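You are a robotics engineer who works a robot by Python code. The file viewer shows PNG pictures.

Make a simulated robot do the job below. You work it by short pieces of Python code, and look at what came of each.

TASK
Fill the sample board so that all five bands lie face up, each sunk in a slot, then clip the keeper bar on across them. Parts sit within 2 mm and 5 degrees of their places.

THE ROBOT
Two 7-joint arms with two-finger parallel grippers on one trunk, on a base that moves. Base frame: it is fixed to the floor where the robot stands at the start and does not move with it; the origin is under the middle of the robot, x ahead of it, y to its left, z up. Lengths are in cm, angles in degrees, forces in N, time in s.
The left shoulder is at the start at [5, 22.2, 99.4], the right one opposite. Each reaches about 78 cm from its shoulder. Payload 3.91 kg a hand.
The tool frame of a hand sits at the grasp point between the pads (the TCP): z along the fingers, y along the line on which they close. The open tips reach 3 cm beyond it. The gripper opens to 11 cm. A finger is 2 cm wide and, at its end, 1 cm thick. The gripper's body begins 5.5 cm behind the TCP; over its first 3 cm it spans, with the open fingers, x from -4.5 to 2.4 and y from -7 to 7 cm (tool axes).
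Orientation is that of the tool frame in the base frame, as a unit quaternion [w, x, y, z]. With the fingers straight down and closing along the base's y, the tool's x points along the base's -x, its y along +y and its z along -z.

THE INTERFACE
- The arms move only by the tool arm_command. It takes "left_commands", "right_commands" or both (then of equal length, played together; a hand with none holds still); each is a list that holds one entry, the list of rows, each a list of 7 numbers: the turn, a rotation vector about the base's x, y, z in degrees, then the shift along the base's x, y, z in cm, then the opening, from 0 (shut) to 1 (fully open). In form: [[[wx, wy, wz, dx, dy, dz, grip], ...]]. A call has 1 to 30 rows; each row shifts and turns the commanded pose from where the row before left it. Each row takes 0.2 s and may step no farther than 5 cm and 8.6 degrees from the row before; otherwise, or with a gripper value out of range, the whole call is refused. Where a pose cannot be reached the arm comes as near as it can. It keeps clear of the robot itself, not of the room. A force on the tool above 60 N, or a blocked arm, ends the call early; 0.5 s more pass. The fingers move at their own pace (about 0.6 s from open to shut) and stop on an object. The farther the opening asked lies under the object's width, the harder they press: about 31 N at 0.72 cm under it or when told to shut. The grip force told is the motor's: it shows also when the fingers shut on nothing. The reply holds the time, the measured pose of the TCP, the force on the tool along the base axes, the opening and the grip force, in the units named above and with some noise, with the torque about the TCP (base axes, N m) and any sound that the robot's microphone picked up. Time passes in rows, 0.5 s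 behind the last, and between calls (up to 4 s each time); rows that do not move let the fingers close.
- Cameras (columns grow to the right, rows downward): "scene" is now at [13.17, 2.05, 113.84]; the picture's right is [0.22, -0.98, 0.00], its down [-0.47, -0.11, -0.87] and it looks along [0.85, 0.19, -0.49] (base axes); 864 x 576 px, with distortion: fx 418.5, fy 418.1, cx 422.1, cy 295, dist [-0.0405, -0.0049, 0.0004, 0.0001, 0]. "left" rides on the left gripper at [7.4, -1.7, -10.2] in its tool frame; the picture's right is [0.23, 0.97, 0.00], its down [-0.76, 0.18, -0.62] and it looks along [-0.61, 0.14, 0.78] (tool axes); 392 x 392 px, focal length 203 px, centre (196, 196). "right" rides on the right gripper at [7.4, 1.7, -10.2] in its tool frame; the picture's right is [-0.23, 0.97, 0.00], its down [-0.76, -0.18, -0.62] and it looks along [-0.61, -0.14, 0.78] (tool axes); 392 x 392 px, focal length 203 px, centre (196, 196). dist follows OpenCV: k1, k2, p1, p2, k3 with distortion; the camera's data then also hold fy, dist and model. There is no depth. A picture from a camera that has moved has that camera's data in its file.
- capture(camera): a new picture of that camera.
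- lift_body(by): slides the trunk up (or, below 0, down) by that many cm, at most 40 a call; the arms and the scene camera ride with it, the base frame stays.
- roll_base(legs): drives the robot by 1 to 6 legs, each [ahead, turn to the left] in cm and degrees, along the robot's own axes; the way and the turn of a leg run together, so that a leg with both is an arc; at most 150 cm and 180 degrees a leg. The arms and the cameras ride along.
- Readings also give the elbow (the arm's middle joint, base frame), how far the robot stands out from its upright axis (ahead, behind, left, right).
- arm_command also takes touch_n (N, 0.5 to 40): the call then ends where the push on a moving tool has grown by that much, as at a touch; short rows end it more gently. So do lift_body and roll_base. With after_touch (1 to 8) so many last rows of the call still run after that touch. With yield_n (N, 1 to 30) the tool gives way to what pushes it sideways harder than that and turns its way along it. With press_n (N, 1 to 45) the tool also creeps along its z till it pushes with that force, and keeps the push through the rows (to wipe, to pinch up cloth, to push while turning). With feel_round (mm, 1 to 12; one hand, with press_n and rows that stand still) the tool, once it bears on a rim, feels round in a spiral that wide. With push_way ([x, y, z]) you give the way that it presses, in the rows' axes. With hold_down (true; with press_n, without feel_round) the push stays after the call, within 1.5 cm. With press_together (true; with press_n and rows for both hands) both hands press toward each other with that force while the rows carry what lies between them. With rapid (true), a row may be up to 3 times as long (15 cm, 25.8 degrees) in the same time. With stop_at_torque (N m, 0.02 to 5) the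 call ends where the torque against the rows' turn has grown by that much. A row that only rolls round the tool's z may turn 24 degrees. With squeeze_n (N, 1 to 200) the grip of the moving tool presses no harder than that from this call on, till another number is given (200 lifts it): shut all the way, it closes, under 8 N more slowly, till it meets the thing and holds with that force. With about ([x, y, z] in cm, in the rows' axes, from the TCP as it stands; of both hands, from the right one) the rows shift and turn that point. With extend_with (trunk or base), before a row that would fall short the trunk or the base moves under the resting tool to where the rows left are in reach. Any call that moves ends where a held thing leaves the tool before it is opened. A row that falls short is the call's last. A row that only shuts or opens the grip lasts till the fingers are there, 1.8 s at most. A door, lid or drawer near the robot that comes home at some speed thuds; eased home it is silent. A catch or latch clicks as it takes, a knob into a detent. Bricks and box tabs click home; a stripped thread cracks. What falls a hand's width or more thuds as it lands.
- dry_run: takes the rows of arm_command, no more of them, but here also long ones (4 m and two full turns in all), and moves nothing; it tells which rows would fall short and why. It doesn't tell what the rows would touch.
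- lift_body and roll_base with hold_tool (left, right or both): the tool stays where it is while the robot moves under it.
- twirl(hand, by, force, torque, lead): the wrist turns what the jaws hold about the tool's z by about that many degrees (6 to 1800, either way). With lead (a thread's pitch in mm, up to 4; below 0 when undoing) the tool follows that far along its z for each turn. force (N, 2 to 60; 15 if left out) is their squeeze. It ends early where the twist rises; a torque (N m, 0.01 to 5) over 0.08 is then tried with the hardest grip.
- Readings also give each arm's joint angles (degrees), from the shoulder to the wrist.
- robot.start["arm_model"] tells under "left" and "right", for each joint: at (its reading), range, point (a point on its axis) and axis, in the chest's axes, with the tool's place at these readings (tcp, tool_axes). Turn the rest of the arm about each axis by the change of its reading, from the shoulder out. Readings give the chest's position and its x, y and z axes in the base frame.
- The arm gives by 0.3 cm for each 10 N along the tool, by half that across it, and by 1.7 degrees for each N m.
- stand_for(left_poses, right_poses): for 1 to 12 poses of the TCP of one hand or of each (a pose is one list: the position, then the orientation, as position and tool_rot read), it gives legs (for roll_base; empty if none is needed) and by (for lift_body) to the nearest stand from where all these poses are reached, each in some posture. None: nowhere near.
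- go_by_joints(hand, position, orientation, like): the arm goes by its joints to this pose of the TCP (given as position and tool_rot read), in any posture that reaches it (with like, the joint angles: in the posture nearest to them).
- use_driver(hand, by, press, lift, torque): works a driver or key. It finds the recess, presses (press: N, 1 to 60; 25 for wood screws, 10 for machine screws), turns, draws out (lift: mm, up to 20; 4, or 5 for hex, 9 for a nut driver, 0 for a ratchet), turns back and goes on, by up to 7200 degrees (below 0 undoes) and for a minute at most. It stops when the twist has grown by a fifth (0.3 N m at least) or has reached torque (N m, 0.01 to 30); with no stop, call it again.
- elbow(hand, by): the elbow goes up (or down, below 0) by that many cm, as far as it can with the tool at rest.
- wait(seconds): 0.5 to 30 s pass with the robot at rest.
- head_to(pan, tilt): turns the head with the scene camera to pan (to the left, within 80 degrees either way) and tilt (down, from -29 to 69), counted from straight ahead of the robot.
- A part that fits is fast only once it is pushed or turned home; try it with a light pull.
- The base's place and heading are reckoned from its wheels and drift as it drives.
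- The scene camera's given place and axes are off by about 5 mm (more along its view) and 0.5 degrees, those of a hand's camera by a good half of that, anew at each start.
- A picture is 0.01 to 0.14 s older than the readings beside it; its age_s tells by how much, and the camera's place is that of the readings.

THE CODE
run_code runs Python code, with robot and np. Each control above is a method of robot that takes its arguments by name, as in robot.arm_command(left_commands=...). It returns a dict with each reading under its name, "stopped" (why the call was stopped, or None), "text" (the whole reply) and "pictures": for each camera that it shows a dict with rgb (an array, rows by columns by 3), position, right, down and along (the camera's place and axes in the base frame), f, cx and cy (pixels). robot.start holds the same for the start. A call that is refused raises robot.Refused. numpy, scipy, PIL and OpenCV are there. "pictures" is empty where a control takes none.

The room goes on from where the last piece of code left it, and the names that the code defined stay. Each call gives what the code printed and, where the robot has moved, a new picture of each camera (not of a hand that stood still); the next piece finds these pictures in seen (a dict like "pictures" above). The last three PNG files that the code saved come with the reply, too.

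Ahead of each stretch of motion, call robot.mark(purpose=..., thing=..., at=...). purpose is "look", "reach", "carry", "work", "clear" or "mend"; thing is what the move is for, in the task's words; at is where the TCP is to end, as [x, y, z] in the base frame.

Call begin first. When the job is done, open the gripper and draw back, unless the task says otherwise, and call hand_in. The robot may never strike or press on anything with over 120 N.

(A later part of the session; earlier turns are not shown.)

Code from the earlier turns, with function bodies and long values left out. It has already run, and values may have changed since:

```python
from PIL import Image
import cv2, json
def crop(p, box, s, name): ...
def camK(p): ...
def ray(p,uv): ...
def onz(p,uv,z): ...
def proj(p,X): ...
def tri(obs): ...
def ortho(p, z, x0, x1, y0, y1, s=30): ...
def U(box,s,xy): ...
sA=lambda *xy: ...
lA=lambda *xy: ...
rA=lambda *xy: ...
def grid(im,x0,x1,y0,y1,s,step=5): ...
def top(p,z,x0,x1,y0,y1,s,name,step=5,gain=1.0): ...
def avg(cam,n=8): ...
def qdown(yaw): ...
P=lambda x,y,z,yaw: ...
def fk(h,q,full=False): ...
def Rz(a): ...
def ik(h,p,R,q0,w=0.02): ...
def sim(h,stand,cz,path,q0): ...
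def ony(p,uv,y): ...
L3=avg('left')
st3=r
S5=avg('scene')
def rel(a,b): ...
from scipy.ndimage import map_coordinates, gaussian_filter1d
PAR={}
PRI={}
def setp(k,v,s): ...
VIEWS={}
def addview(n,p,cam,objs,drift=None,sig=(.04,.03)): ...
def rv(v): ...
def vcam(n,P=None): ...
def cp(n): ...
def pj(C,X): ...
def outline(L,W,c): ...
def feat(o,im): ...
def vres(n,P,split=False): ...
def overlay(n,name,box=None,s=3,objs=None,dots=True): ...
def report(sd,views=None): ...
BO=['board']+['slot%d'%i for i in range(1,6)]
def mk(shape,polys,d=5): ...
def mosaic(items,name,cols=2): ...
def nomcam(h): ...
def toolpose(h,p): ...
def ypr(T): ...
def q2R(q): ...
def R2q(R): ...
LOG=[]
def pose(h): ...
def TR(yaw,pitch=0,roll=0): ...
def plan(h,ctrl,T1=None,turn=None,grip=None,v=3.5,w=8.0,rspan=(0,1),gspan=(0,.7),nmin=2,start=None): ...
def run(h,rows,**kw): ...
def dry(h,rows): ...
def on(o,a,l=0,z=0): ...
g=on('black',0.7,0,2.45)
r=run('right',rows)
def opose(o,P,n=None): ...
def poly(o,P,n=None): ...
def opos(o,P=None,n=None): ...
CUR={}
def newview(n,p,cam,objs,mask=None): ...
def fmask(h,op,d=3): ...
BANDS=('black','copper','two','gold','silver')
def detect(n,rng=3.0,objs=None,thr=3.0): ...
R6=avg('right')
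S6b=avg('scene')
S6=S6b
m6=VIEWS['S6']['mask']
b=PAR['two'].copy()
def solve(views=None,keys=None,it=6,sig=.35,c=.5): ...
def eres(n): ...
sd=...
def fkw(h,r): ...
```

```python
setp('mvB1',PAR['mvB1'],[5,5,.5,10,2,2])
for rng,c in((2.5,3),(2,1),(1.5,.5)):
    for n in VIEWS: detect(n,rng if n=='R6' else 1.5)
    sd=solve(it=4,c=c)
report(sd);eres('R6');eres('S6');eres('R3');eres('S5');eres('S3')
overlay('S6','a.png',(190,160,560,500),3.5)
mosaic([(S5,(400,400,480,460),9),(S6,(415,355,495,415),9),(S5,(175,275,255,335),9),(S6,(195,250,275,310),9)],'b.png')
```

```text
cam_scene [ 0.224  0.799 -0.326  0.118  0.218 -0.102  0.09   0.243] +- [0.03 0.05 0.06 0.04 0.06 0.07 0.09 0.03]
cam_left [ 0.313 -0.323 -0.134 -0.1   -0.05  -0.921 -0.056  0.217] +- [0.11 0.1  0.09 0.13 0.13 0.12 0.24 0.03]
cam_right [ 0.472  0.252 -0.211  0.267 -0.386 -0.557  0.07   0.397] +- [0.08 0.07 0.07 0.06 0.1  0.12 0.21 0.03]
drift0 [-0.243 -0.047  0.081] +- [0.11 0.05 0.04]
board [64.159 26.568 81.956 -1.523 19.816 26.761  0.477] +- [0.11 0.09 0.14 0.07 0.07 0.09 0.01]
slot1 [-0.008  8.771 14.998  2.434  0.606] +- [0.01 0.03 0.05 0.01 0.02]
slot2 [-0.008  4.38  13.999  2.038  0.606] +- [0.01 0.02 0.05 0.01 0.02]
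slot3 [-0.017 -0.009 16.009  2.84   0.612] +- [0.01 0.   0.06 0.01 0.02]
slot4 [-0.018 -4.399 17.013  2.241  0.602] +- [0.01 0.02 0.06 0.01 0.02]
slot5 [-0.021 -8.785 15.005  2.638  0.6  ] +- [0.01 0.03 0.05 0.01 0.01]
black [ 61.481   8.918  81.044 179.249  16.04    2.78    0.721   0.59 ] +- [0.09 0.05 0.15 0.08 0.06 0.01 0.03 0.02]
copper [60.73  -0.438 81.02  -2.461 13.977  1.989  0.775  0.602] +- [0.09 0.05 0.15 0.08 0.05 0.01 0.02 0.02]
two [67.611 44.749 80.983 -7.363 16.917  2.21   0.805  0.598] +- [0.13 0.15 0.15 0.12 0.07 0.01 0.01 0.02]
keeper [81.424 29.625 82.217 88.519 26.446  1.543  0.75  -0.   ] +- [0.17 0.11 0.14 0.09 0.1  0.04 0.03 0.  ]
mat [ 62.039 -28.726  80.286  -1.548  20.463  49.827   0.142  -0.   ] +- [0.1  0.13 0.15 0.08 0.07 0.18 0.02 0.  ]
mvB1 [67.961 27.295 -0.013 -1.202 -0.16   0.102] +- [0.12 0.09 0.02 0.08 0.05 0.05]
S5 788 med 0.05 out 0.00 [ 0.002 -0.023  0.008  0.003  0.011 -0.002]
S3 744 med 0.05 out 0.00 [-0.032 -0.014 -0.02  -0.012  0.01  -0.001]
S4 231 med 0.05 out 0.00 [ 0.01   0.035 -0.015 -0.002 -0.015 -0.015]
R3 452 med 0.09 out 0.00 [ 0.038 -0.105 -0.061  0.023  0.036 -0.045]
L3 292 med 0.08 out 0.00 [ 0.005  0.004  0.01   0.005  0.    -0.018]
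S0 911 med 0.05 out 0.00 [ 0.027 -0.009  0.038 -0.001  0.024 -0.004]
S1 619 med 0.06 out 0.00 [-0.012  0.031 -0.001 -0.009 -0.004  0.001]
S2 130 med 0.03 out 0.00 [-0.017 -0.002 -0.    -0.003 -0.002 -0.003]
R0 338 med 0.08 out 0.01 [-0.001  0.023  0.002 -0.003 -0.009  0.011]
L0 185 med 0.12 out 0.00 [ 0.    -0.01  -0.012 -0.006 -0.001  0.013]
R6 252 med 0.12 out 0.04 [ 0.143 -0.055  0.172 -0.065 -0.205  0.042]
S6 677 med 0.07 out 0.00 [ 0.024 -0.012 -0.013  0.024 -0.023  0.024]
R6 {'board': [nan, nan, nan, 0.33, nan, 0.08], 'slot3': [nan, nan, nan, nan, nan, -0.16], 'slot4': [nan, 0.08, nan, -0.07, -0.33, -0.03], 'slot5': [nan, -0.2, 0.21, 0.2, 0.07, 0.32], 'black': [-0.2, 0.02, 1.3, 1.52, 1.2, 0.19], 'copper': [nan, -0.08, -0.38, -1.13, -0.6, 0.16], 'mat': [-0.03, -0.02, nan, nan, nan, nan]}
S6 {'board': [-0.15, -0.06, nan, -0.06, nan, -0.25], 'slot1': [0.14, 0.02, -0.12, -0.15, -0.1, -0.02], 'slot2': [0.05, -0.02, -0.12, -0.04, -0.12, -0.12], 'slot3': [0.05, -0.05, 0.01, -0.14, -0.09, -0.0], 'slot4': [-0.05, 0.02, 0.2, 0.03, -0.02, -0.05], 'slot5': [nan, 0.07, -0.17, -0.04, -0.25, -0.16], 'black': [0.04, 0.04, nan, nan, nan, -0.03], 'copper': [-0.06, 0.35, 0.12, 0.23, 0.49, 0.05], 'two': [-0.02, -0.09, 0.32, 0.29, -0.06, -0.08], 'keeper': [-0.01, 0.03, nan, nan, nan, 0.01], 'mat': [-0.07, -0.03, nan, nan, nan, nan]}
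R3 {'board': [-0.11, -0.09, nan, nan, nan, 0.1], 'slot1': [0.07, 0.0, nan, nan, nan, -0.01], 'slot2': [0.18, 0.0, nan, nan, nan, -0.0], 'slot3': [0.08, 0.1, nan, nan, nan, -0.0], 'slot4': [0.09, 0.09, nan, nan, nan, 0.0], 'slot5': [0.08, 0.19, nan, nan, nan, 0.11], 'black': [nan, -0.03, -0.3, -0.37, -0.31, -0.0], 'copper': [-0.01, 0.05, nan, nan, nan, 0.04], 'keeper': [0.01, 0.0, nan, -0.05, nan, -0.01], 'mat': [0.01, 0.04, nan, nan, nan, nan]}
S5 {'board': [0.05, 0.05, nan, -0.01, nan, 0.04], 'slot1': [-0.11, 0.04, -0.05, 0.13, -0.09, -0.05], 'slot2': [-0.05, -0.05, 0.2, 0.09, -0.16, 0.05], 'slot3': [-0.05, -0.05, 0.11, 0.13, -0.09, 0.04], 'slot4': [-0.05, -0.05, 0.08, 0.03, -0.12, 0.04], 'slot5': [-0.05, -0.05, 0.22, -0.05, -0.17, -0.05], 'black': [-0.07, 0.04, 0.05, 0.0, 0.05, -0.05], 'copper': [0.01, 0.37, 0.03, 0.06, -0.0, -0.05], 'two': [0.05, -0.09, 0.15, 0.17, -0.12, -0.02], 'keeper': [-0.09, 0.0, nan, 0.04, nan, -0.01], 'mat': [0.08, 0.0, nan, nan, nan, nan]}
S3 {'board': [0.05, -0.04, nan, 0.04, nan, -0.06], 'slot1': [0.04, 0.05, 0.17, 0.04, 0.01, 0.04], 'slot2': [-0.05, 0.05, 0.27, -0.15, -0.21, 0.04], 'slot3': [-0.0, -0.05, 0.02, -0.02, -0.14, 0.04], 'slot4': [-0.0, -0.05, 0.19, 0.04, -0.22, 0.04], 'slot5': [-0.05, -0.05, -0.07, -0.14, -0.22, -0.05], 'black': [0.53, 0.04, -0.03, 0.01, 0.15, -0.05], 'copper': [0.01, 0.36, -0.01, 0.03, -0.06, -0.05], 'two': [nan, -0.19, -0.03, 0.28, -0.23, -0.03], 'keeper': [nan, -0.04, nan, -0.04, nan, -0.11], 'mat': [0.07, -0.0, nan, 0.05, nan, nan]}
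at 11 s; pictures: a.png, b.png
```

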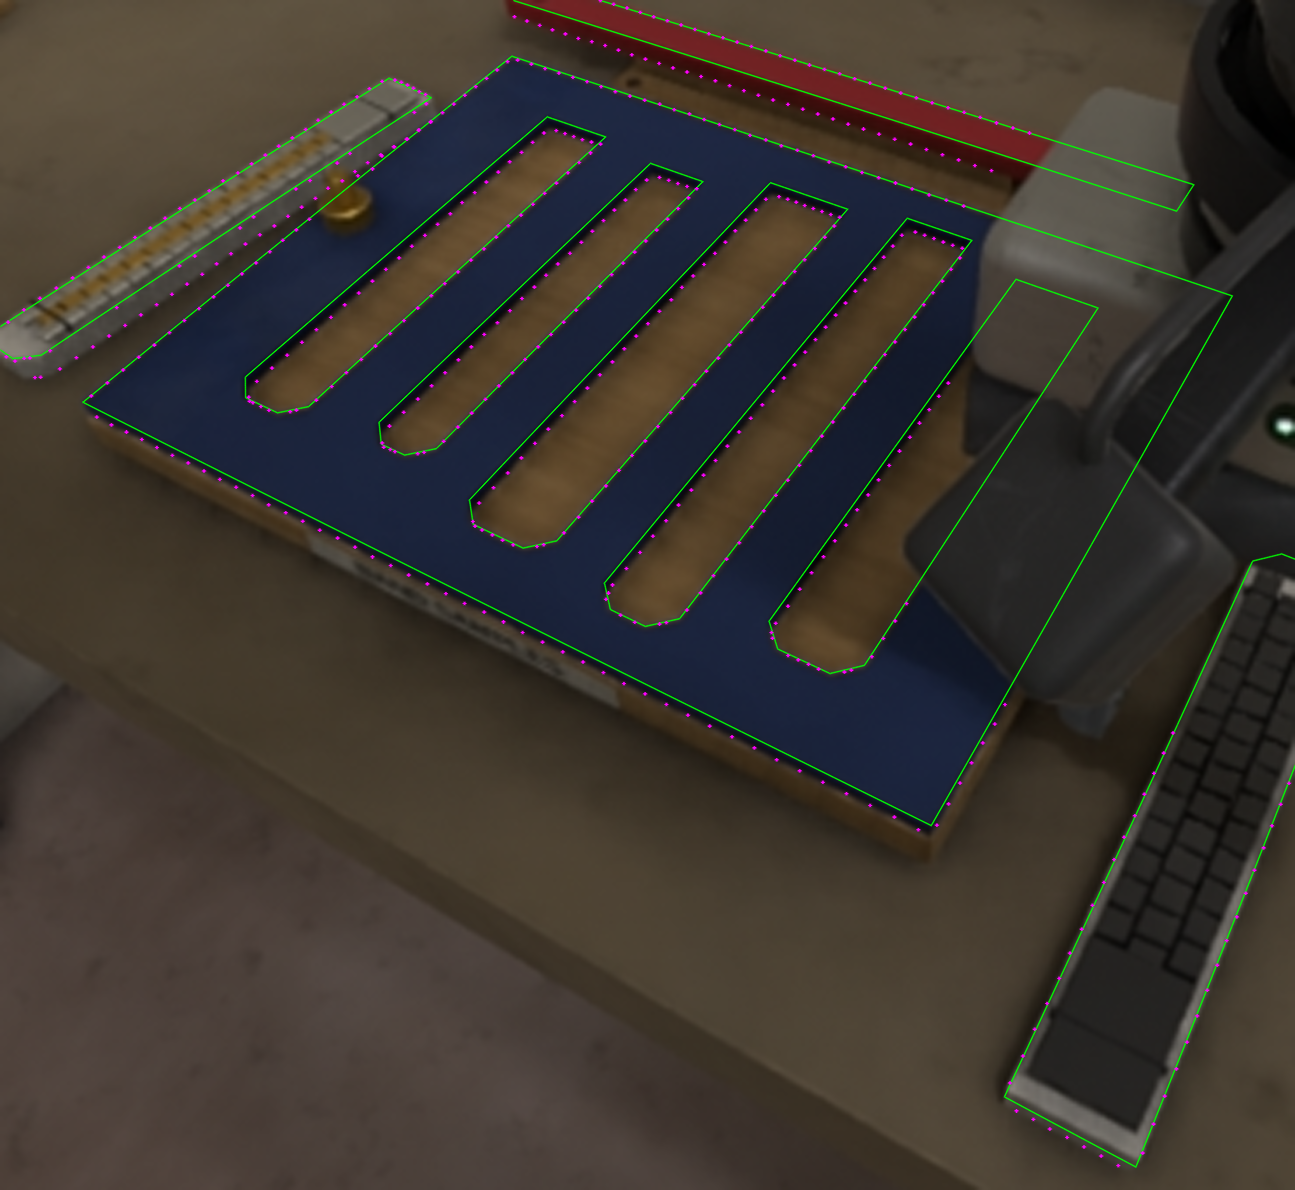

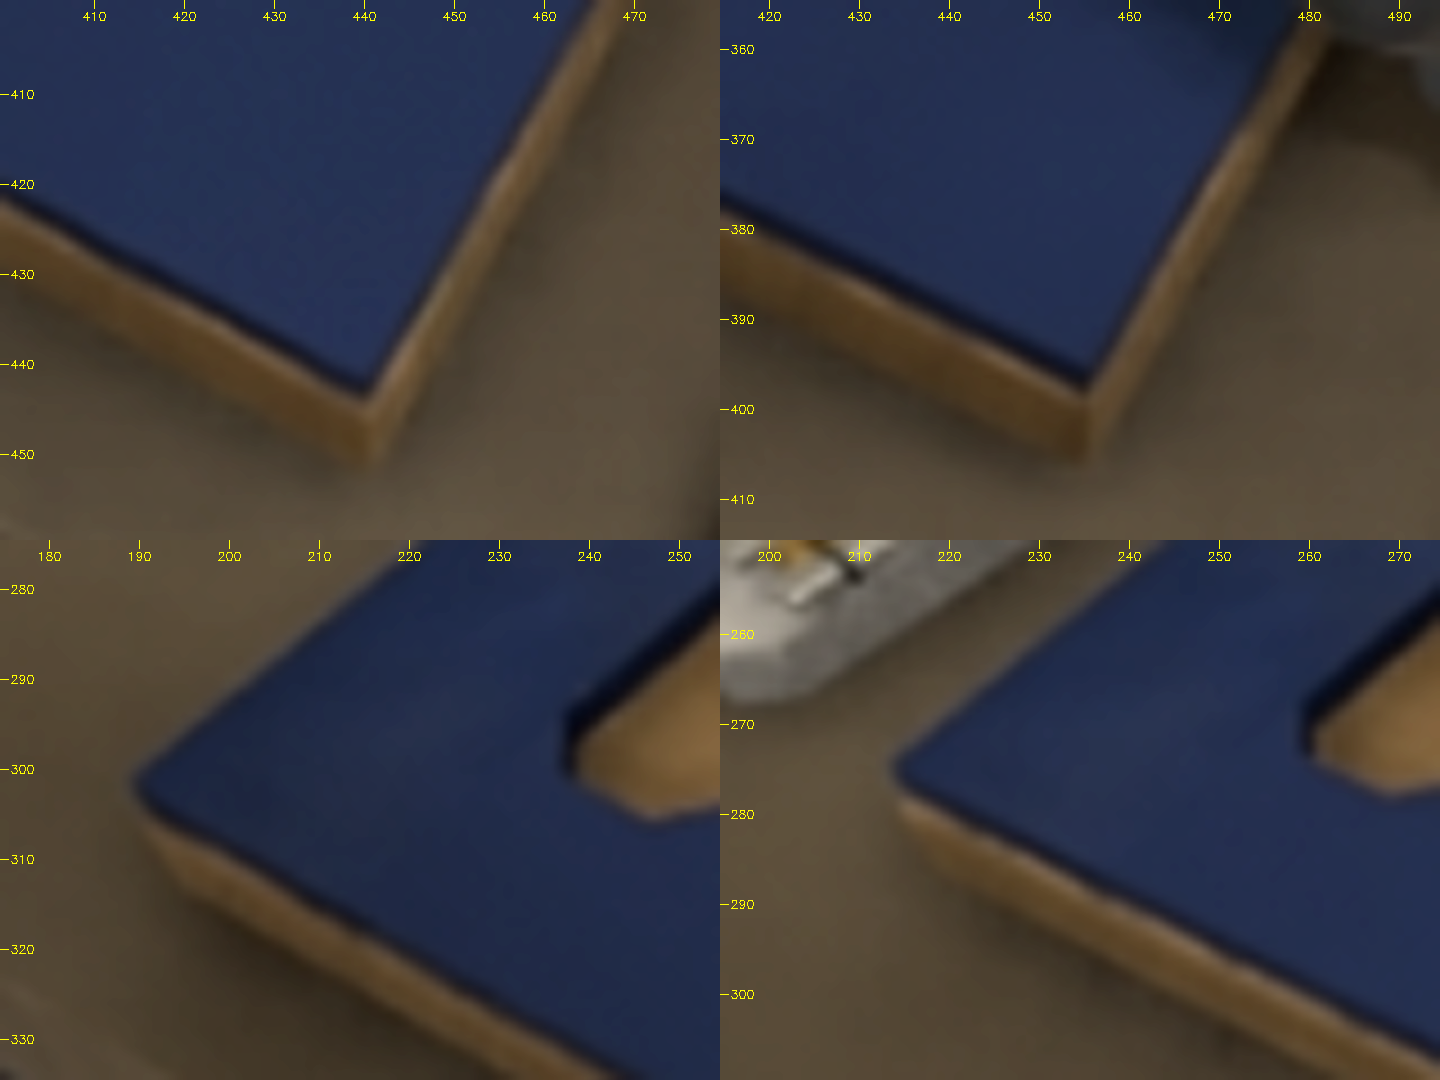

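```python
for cam,ref,box in(('scene',S6,(200,170,470,410)),('right',R6,(245,60,392,210))):
    for i in range(4):
        c_=robot.capture(camera=cam);p=c_['pictures'][cam]
        d=cv2.GaussianBlur(p['rgb'].astype(np.float32)-ref['fl'],(0,0),1)[box[1]:box[3],box[0]:box[2]]
        print(cam,c_.get('time'),p['age_s'],p['position'],np.abs(d).max())
print(S5['position'],S5['along'],S6['position'],S6['along'])
a=ortho(cp('S6'),PAR['board'][2],52,78,4,32,40);b=ortho(cp('R6'),PAR['board'][2],52,78,4,32,40)
Image.fromarray(np.clip(a*.75+b*.6,0,255).astype(np.uint8)).save('a.png')
Image.fromarray(np.clip(128+3*(S6['fl']-S5['fl']),0,255).astype(np.uint8)).resize((1296,864)).save('b.png')
```

```text
scene None 0.056 [ 43.21   8.81 110.96] 1.5397127
scene None 0.056 [ 43.21   8.81 110.96] 1.4619073
scene None 0.056 [ 43.21   8.81 110.96] 1.4429804
scene None 0.056 [ 43.21   8.81 110.96] 1.4639095
right None 0.026 [53.71 10.79 97.48] 2.1380043
right None 0.026 [53.71 10.79 97.48] 8.368333
right None 0.026 [53.71 10.79 97.48] 5.0396047
right None 0.026 [53.71 10.79 97.48] 1.7202835
[ 43.21   8.81 110.92] [ 0.589  0.317 -0.744] [ 43.21   8.81 110.96] [ 0.589  0.317 -0.744]
at 11 s; pictures: a.png, b.png
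```

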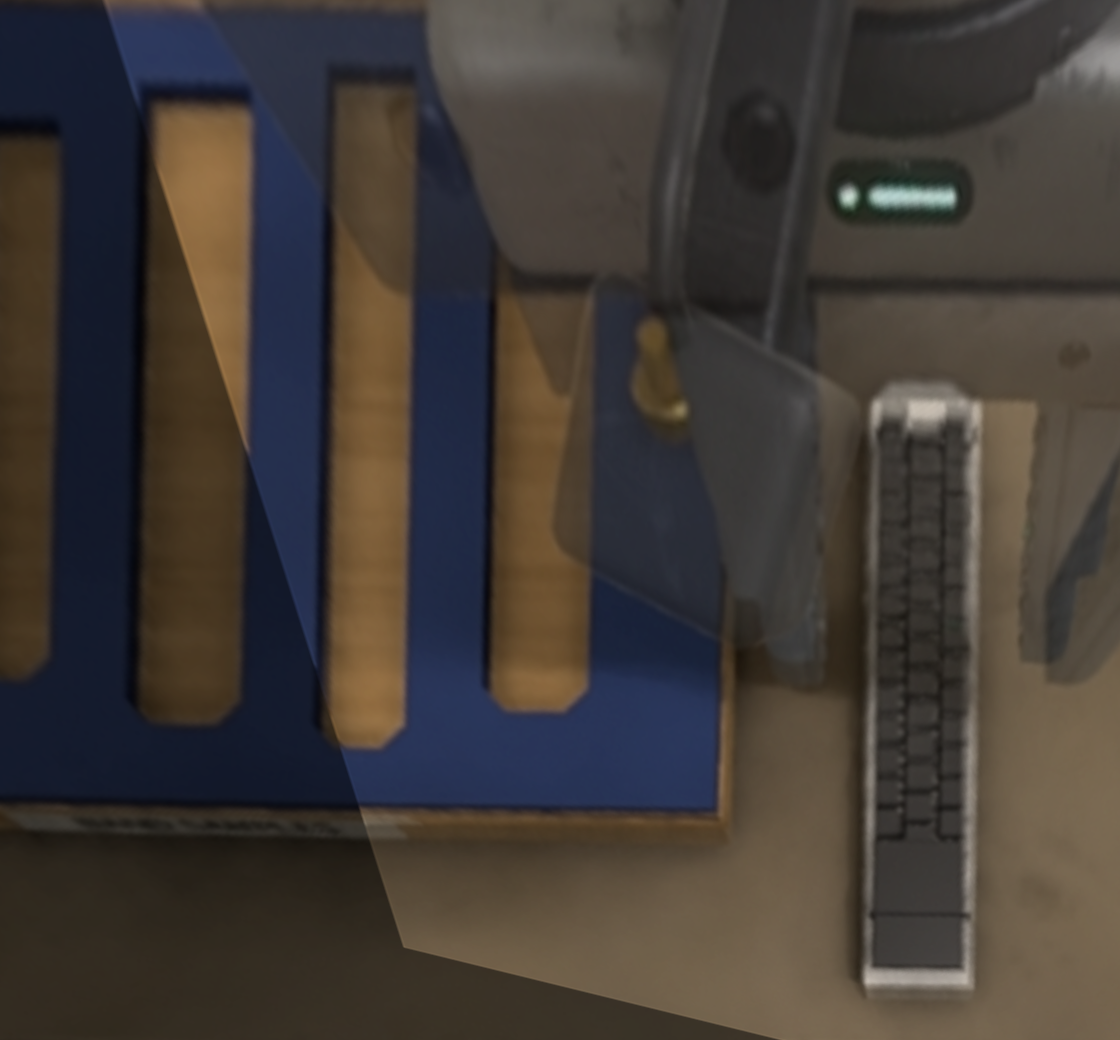

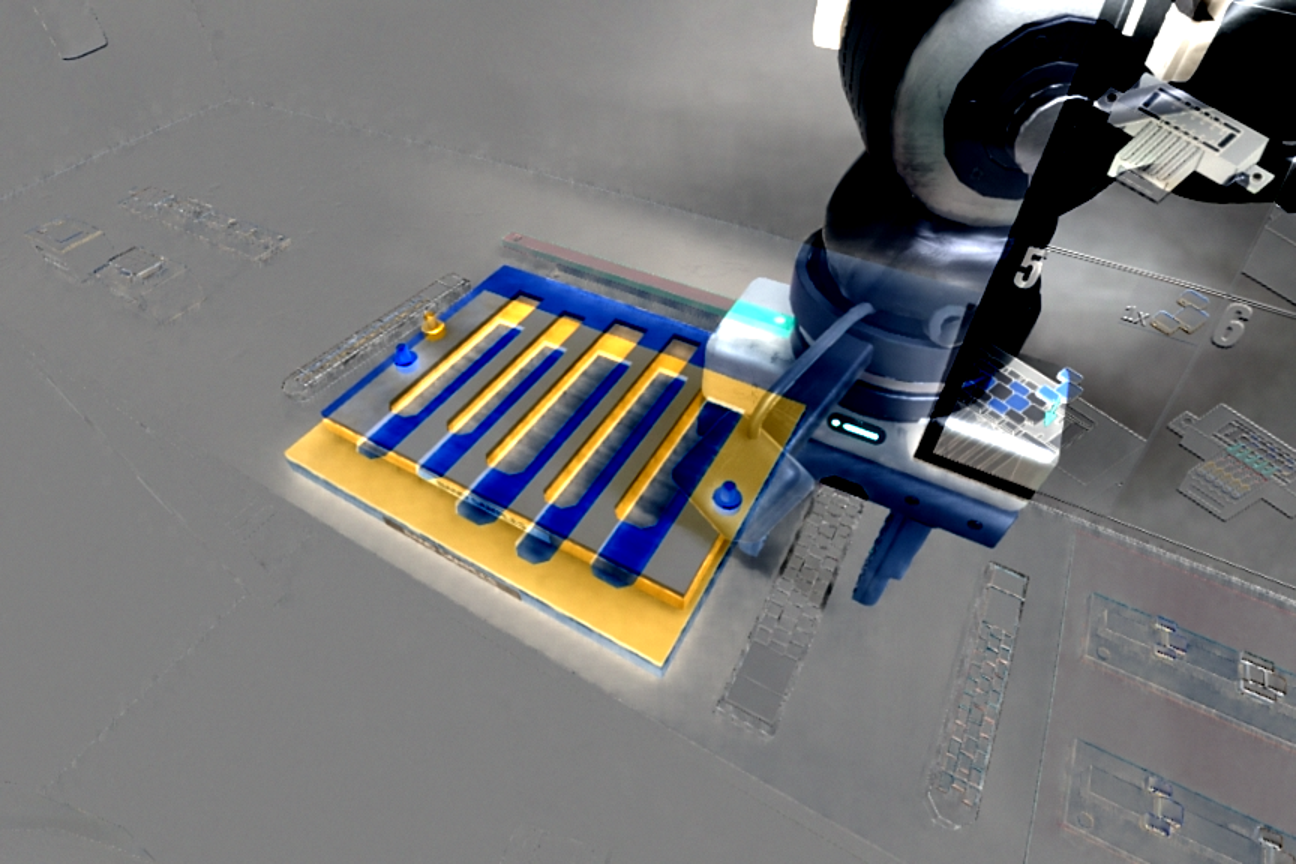

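```python
newview('R6',R6,'right',['black','copper','mat'],fmask('right',4.62));setp('v_R6',[0]*6,[.08]*3+[.04]*3)
setp('mvB1',np.r_[PAR['mvB1'][:2],0,PAR['mvB1'][3],0,0],[5,5,.001,10,.001,.001])
for rng,c in((2.5,3),(1.5,.5)):
    for n in VIEWS: detect(n,rng if n=='R6' else 1.5)
    sd=solve(it=4,c=c)
report(sd);eres('R6')
def toolray(h,n,uv):
    p,T=toolpose(h,VIEWS[n]['p']);sv=PAR['v_'+n];PAR['v_'+n]=sv*0;c,v=ray(cp(n),uv);PAR['v_'+n]=sv;return T.T@(c-p),v@T
for z in(2.7,3,3.3):
    c,v=toolray('right','R3',[(119.5,171),(268.6,138.2),(159.2,163),(222.6,147.5)]);X=c+v*((z-c[2])/v[:,2])[:,None];print(z,X[:,:2].ravel(),X[1,1]-X[0,1]-10.97,X[3,1]-X[2,1]-4.62)
mosaic([(R6,(135,150,185,200),12),(R6,(210,135,260,185),12),(S6,(560,360,610,410),12),(S6,(480,340,530,390),12)],'a.png')
```

```text
cam_scene [ 0.281  0.816 -0.307  0.119  0.209 -0.037 -0.022  0.266] +- [0.03 0.05 0.05 0.04 0.06 0.07 0.09 0.03]
cam_left [ 0.268 -0.344 -0.13  -0.078 -0.047 -0.878 -0.074  0.227] +- [0.11 0.1  0.09 0.1  0.11 0.11 0.24 0.03]
cam_right [ 0.352  0.233 -0.209  0.267 -0.331 -0.427 -0.18   0.405] +- [0.07 0.06 0.07 0.05 0.07 0.1  0.16 0.03]
drift0 [-0.254 -0.07   0.096] +- [0.07 0.05 0.04]
board [64.15  26.584 81.902 -1.498 19.819 26.778  0.482] +- [0.08 0.07 0.11 0.07 0.05 0.06 0.01]
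slot1 [-0.008  8.776 14.997  2.435  0.605] +- [0.01 0.02 0.04 0.01 0.02]
slot2 [-0.007  4.383 13.996  2.038  0.606] +- [0.01 0.01 0.04 0.01 0.02]
slot3 [-0.016 -0.007 16.007  2.838  0.613] +- [0.01 0.   0.04 0.01 0.02]
slot4 [-0.016 -4.399 17.012  2.241  0.608] +- [0.01 0.01 0.04 0.01 0.02]
slot5 [-0.02  -8.791 15.009  2.639  0.601] +- [0.01 0.02 0.04 0.01 0.01]
black [ 61.577   8.928  80.935 179.254  15.951   2.787   0.783   0.588] +- [0.07 0.05 0.11 0.08 0.04 0.01 0.03 0.01]
copper [60.758 -0.444 80.947 -2.425 13.959  1.986  0.771  0.593] +- [0.06 0.05 0.11 0.08 0.04 0.01 0.02 0.01]
two [67.584 44.775 80.92  -7.38  16.906  2.21   0.804  0.598] +- [0.1  0.1  0.11 0.12 0.06 0.01 0.01 0.02]
keeper [81.403 29.641 82.157 88.603 26.44   1.539  0.752 -0.   ] +- [0.12 0.09 0.11 0.08 0.07 0.04 0.03 0.  ]
mat [ 62.063 -28.752  80.223  -1.515  20.47   49.871   0.132   0.   ] +- [0.08 0.1  0.11 0.08 0.05 0.12 0.02 0.  ]
mvB1 [67.919 27.289  0.    -1.225 -0.     0.   ] +- [0.09 0.07 0.   0.08 0.   0.  ]
S5 781 med 0.05 out 0.00 [ 0.003 -0.013  0.002  0.006  0.017 -0.   ]
S3 744 med 0.05 out 0.00 [-0.035  0.001 -0.018 -0.003  0.012 -0.005]
S4 231 med 0.04 out 0.00 [ 0.001  0.031  0.008 -0.001 -0.013 -0.008]
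R3 452 med 0.08 out 0.00 [ 0.031 -0.109 -0.026  0.033  0.032 -0.025]
L3 292 med 0.07 out 0.00 [ 0.001  0.005  0.007  0.004 -0.003 -0.017]
S0 911 med 0.07 out 0.00 [ 0.016 -0.008  0.021 -0.006  0.025 -0.005]
S1 622 med 0.06 out 0.00 [-0.017  0.021  0.005 -0.004 -0.007 -0.005]
S2 129 med 0.04 out 0.00 [-0.021 -0.001 -0.002 -0.001 -0.006 -0.005]
R0 338 med 0.07 out 0.01 [ 0.01   0.027  0.019 -0.004 -0.005  0.008]
L0 183 med 0.14 out 0.00 [ 0.004 -0.011 -0.009 -0.005  0.003  0.012]
R6 156 med 0.04 out 0.00 [-0.033 -0.021 -0.073 -0.008 -0.018 -0.003]
S6 668 med 0.06 out 0.01 [ 0.055 -0.024 -0.017  0.01  -0.026  0.029]
R6 {'black': [-0.04, -0.01, 0.07, 0.06, 0.05, 0.0], 'copper': [nan, -0.0, -0.01, 0.14, 0.07, 0.03], 'mat': [0.01, 0.07, nan, nan, nan, nan]}
2.7 [ 1.313 -5.382  1.349  5.555  1.266 -2.243  1.4    2.448] -0.033438458294185125 0.07070823480504096
3 [ 1.163 -5.554  1.199  5.634  1.115 -2.343  1.251  2.456] 0.21841773069563253 0.17872974551259002
3.3 [ 1.012 -5.727  1.049  5.713  0.963 -2.443  1.102  2.463] 0.4702739196854484 0.2867512562201382
at 11 s; pictures: a.png
```

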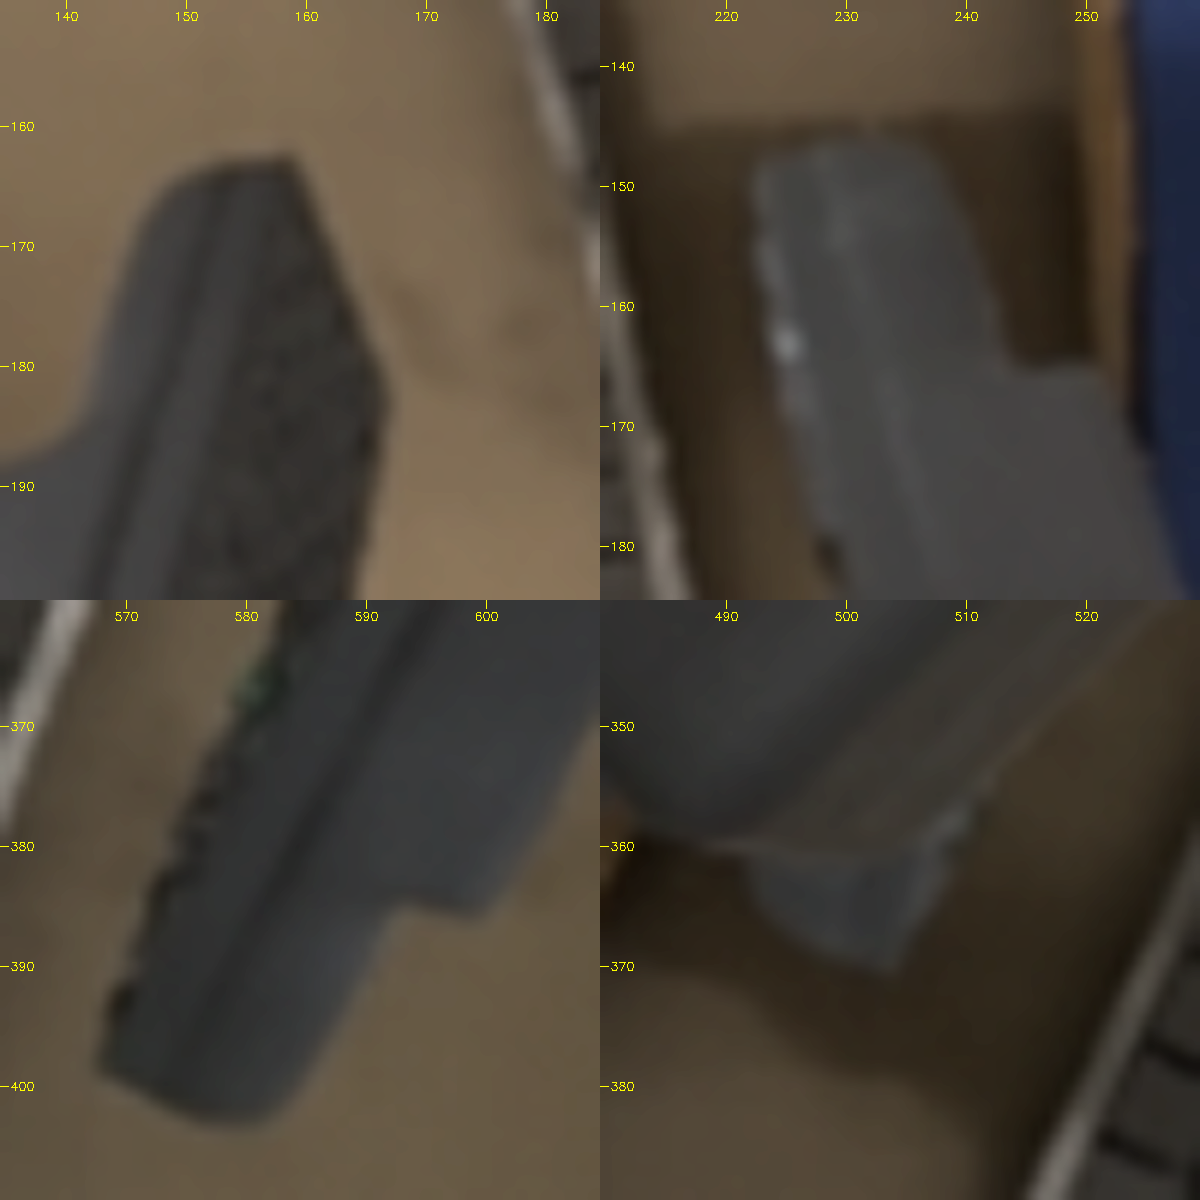

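```python
p,T=toolpose('right',R6)
tips=[]
for a,b in(((159.1,162.2),(567.2,398.7)),((222.2,147.2),(504.3,370.7))):
    X,e=tri([(cp('R6'),np.array(a)),(cp('S6'),np.array(b))]);tips.append(T.T@(X-p));print(X,tips[-1],e)
tz=np.mean(tips,0)[2];ty=np.mean(tips,0)[1]
assert abs(tz-3)<.25
g=on('black',0.6,0,tz-0.45)-[0,ty,0];print(g)
robot.mark(purpose='reach',thing='black band',at=g.tolist())
r=run('right',plan('right',[g],TR(PAR['black'][3]-180),grip=.36,v=1.2,gspan=(0,1)))
R7=avg('right',3);S7=avg('scene',3)
```

```text
[59.891  6.693 84.34 ] [ 1.225 -2.307  2.962] [array([-0. ,  0.1]), array([-0.1,  0.1])]
[59.624 11.379 84.824] [1.53  2.377 2.474] [array([-0.6,  0.6]), array([-0.8,  0.1])]
Traceback (most recent call last):
  File "code23", line 7, in <module>
    assert abs(tz-3)<.25
           ^^^^^^^^^^^^^
AssertionError
at 11 s; pictures: none, as the robot has not moved
```

```python
TIP={'right':np.array([0.1,0.05,2.96])}
def grasp_p(h,o,a,T,depth=.45): return on(o,a,0,-depth)-T@TIP[h]
Tg=TR(PAR['black'][3]-180);g=grasp_p('right','black',0.6,Tg);print(g)
robot.mark(purpose='reach',thing='black band',at=g.tolist())
r=run('right',plan('right',[g],Tg,grip=.36,v=1.2,gspan=(0,1)))
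R7=avg('right',3);S7=avg('scene',3)
```

```text
[61.077  8.885 83.445]
t 12.8 stop None | p [61.145  8.731 83.228] ypr [-1.06  -0.048 -0.069] | F [0.2, 0.3, 0.6] [0.0, -0.01, 0.05] open 3.99 0.1 
  q [107.6, 20.0, -99.5, 123.1, -77.7, 78.4, -64.2] elb [71.03, -17.77, 107.62] chest [32.2, 3.87, 99.44] ["right joints allow a turn about the tool's z of: [310.0, -110.0]"]
at 13 s; pictures: scene, right
```

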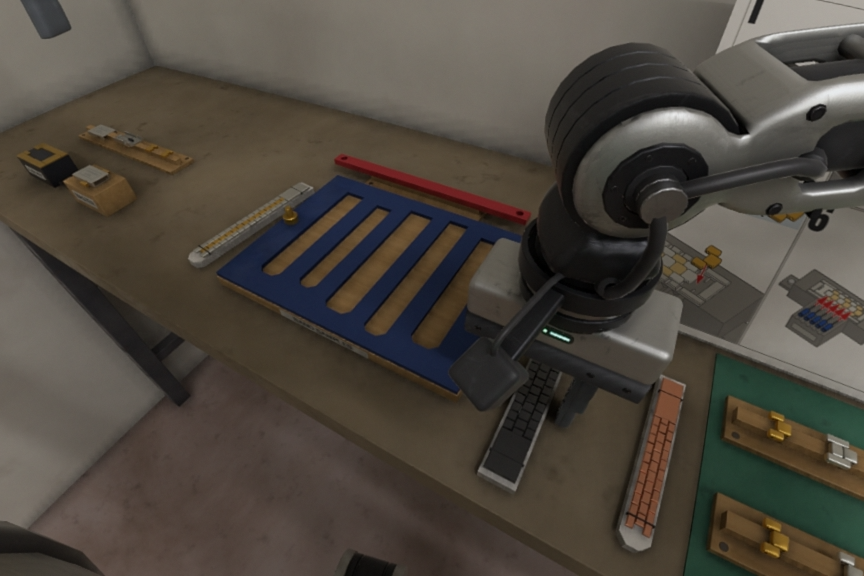

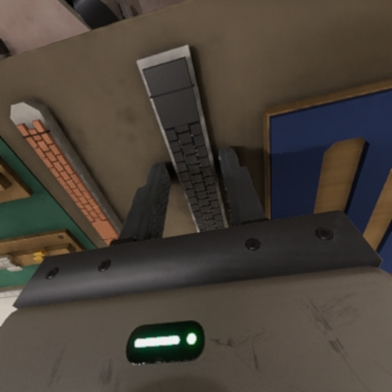

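```python
setp('mvB2',PAR['mvB1']+[.4,.08,0,0,0,0],[5,5,.001,10,.001,.001]);CUR['board']='mvB2'
newview('R7',R7,'right',BO+['black','copper','mat'],fmask('right',3.99))
newview('S7',S7,'scene',BO+['black','copper','two','keeper','mat'],mk((576,864),[[(495,235),(468,285),(468,330),(448,372),(480,412),(525,385),(530,360),(570,375),(553,425),(575,428),(640,405),(682,335),(685,230),(864,200),(864,0),(560,0),(520,235)]],3))
for rng,c in((3,3),(1.5,.5)):
    for n in('R7','S7'): detect(n,rng)
    sd=solve(it=3,c=c)
for k in('cam_right','board','black','mvB2','v_R7'): print(k,PAR[k])
eres('R7')
Tg=TR(PAR['black'][3]-180);g=grasp_p('right','black',0.6,Tg);print(g,pose('right')[0])
r=run('right',plan('right',[g],Tg,grip=.31,gspan=(0,1)))
```

```text
cam_right [ 0.352  0.231 -0.216  0.287 -0.292 -0.49   0.037  0.413]
board [64.225 26.645 81.808 -1.491 19.876 26.857  0.478]
black [ 61.652   8.94   80.842 179.251  15.988   2.794   0.792   0.589]
mvB2 [68.311 27.413  0.    -1.203 -0.     0.   ]
v_R7 [-0.015 -0.004 -0.007  0.002  0.008 -0.057]
R7 {'board': [nan, nan, nan, -0.02, nan, -0.0], 'slot4': [nan, nan, nan, nan, nan, -0.1], 'slot5': [nan, -0.0, 0.5, -0.04, -0.11, 0.07], 'black': [0.03, -0.03, nan, nan, nan, 0.0], 'copper': [nan, -0.0, -0.03, 0.08, 0.21, -0.04], 'mat': [0.06, 0.04, nan, nan, nan, nan]}
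[61.151  8.897 83.352] [61.145  8.731 83.228]
t 13.7 stop None | p [61.085  9.065 83.236] ypr [-0.553  0.046 -0.078] | F [-0.4, -0.1, -0.1] [-0.01, -0.01, 0.0] open 3.49 0.0 
  q [107.5, 19.6, -99.4, 122.6, -77.7, 78.5, -64.7] elb [71.3, -17.65, 107.46] chest [32.19, 3.88, 99.44] ["right joints allow a turn about the tool's z of: [310.0, -110.0]"]
at 14 s; pictures: scene, right
```

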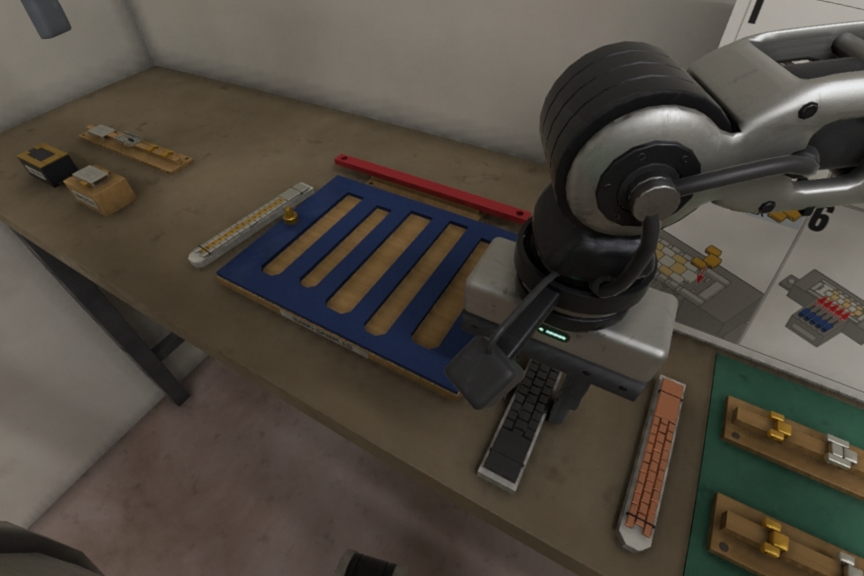

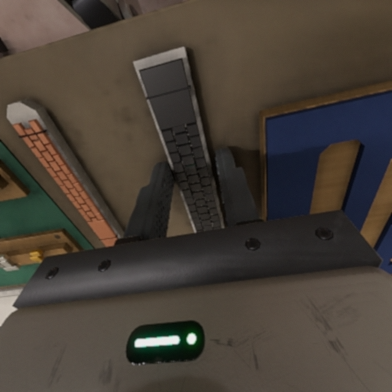

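```python
print(toolpose('left',L3)[0],pose('left')[0])
for l in LOG: print(l[1],l[3],ypr(l[2]),ypr(q2R(l[4])))
r=run('right',[[0,0,0,0,-.05,.08,.31],[0,0,0,0,-.05,.07,.31],[0,0,0,0,0,0,.31],[0,0,0,0,0,0,0.],[0,0,0,0,0,0,0.]])
R8=avg('right',3)
```

```text
[ 57.407  52.097 105.88 ] [ 57.408  51.908 105.911]
[61.139  8.97  87.316] [61.1, 9.15, 87.18] [-0.484 -0.189 -0.042] [-0.688 -0.114  0.115]
[61.145  8.731 83.228] [61.13, 8.87, 83.29] [-1.06  -0.048 -0.069] [-1.146  0.     0.   ]
[61.085  9.065 83.236] [61.1, 9.07, 83.33] [-0.553  0.046 -0.078] [-0.573  0.114 -0.115]
t 15.1 stop None | p [61.239  8.941 83.594] ypr [-0.5   -0.027 -0.024] | F [0.5, 0.5, -0.3] [-0.01, -0.04, 0.01] open 2.71 31.0 
  q [107.7, 20.0, -99.1, 122.8, -77.4, 78.8, -64.9] elb [71.15, -17.53, 107.88] chest [32.2, 3.88, 99.44] ["right joints allow a turn about the tool's z of: [310.0, -110.0]"]
at 15 s; pictures: scene, right
```

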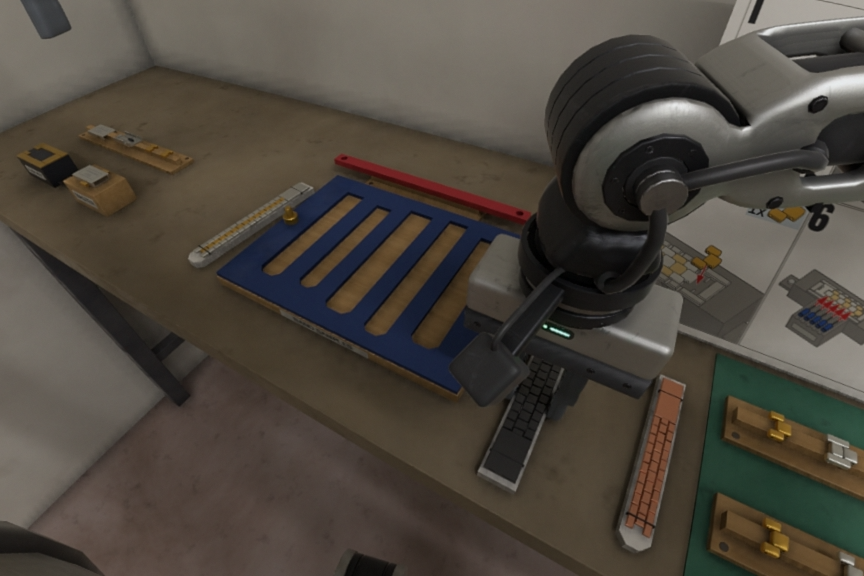

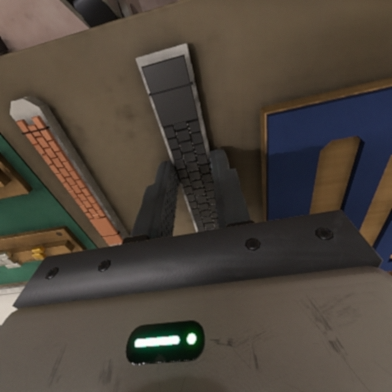

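```python
S8=avg('scene',3)
b=PAR['black'];setp('mvK1',[b[0],b[1],0,b[3],0,0],[1,1,.02,3,.1,.1]);CUR['black']='mvK1'
newview('R8',R8,'right',BO+['black','copper','mat'],fmask('right',2.71))
for rng,c in((3,3),(1.5,.5)):
    detect('R8',rng);sd=solve(it=3,c=c)
for k in('cam_right','board','black','mvK1','v_R7','v_R8'): print(k,PAR[k])
def inhand(h,n,o):
    # object pose in the (calibrated) tool frame
    K,d,R,c=vcam(n);N,t=nomcam(h);e=PAR['cam_'+h];N2=rv(e[:3])@N;t2=t+N.T@e[3:6]
    T=R.T@N2;p=c-T@t2;co,Ro=opos(o,PAR,n);return T.T@(co-p),T.T@Ro,p,T
ih=inhand('right','R8','black');print(ih[0],ih[1])
mosaic([(R8,(140,135,250,235),8),(S8,(500,350,610,450),8)],'a.png')
```

```text
cam_right [ 0.332  0.242 -0.23   0.255 -0.297 -0.479 -0.018  0.41 ]
board [64.214 26.622 81.837 -1.507 19.861 26.839  0.476]
black [ 61.64    8.932  80.869 179.237  15.974   2.792   0.793   0.589]
mvK1 [ 61.644   8.931   0.001 179.214  -0.006  -0.   ]
v_R7 [-0.005 -0.019 -0.006  0.022  0.022 -0.074]
v_R8 [-0.019  0.027 -0.001 -0.044 -0.022  0.023]
[-0.422  0.043  2.69 ] [[ 1.     0.005 -0.   ]
 [ 0.005 -1.    -0.001]
 [-0.     0.001 -1.   ]]
at 15 s; pictures: a.png
```

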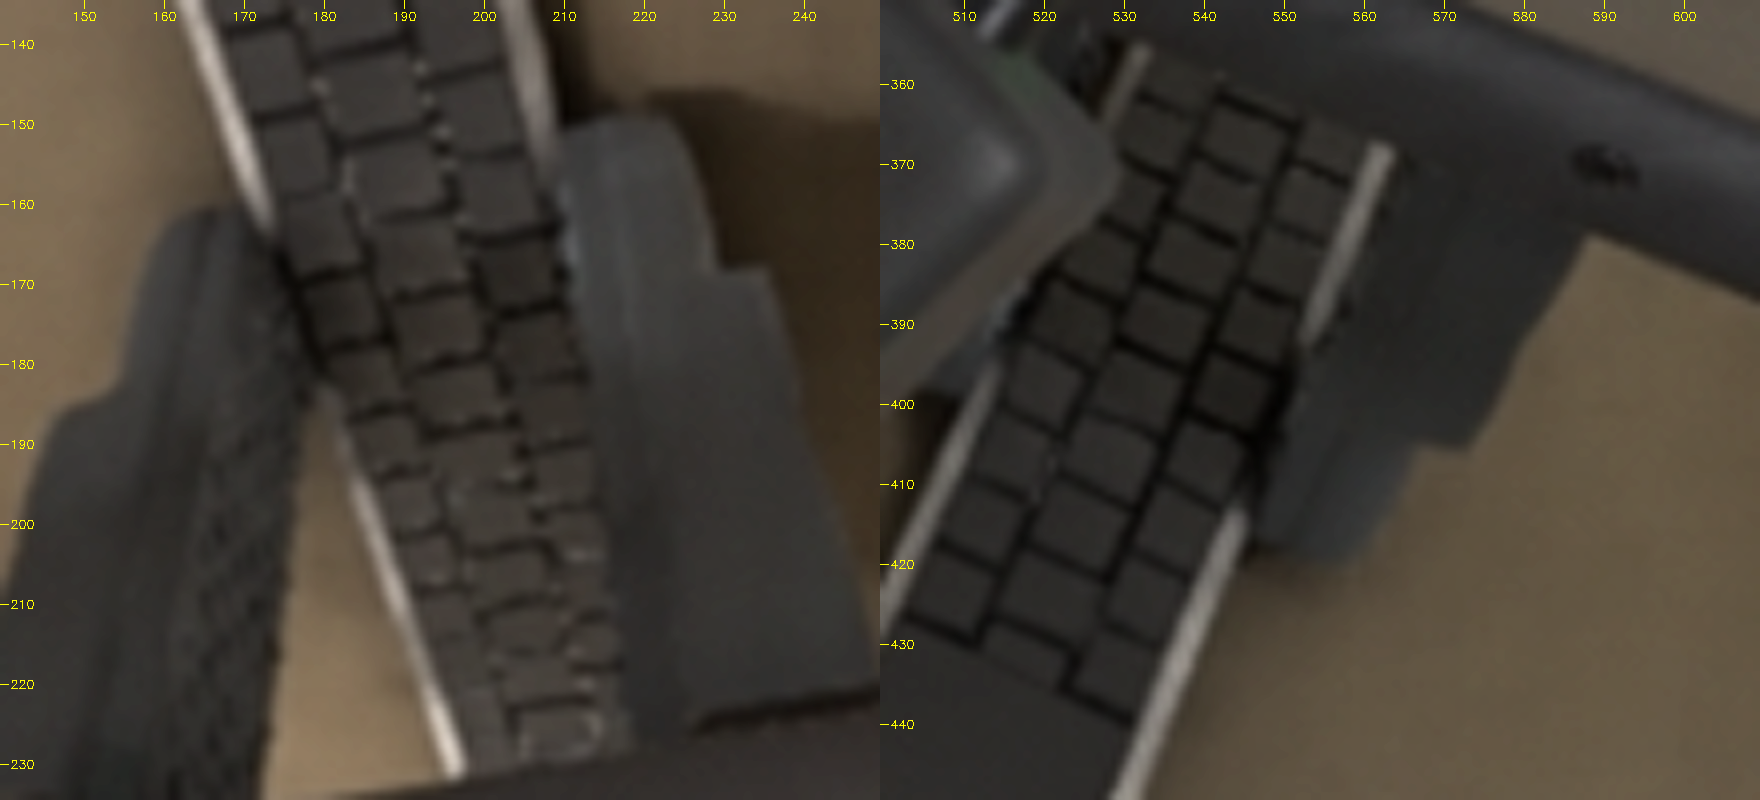

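```python
print('left',pose('left')[0])
HELD={'right':('black',ih[0],ih[1])}
def place_pose(h,slot,da,dl,dz,pitch,roll,s=-1):
    """TCP pose with the band's low shoulder corner at (da,dl,dz) from its place on the rim level; pitch>0: nose down; roll>0: side s down"""
    o,t,Rh=HELD[h];b=PAR[o];cb,Rb=opos('board');sl=PAR[slot]
    c0=np.array([-b[4]/2+.6,s*b[5]/2,-.8]);Ro=Rb@rv([0,-pitch,0])@rv([-s*roll,0,0])
    cw=cb+Rb@(np.array([sl[0]+c0[0]+da,sl[1]+c0[1]+dl,dz]));T=Ro@Rh.T
    return cw-Ro@c0-T@t,T
ph,Th=place_pose('right','slot3',.35,.3,.9,3,9);print(ph,ypr(Th))
p0,_=pose('right')
rows=plan('right',[p0+[0,0,4],p0+[1,3,6],ph+[-1,-3,3.6],ph+[0,0,2],ph],Th,turn=-180,rspan=(.1,.95),v=2.0)
print(len(rows));dry('right',rows[:30])
robot.mark(purpose='carry',thing='black band',at=place_pose('right','slot3',0,0,-.45,0,0)[0].tolist())
r=run('right',rows)
print('left',pose('left')[0])
R9=avg('right',4);S9=avg('scene',4)
```

```text
left [ 57.409  51.907 105.911]
[68.844 27.145 86.813] [179.041   3.032  -9.025]
27
every row is in reach
t 20.9 stop None | p [68.583 27.028 86.793] ypr [178.912   3.203  -8.735] | F [0.0, -0.3, -1.0] [-0.02, -0.02, 0.02] open 2.71 31.2 
  q [124.0, -11.4, -118.3, 77.9, -49.9, 59.7, 88.5] elb [64.14, -2.6, 114.81] chest [32.2, 3.88, 99.48] ["right joints allow a turn about the tool's z of: [90.0, -270.0]"]
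left [ 57.417  51.908 105.91 ]
at 21 s; pictures: scene, right
```

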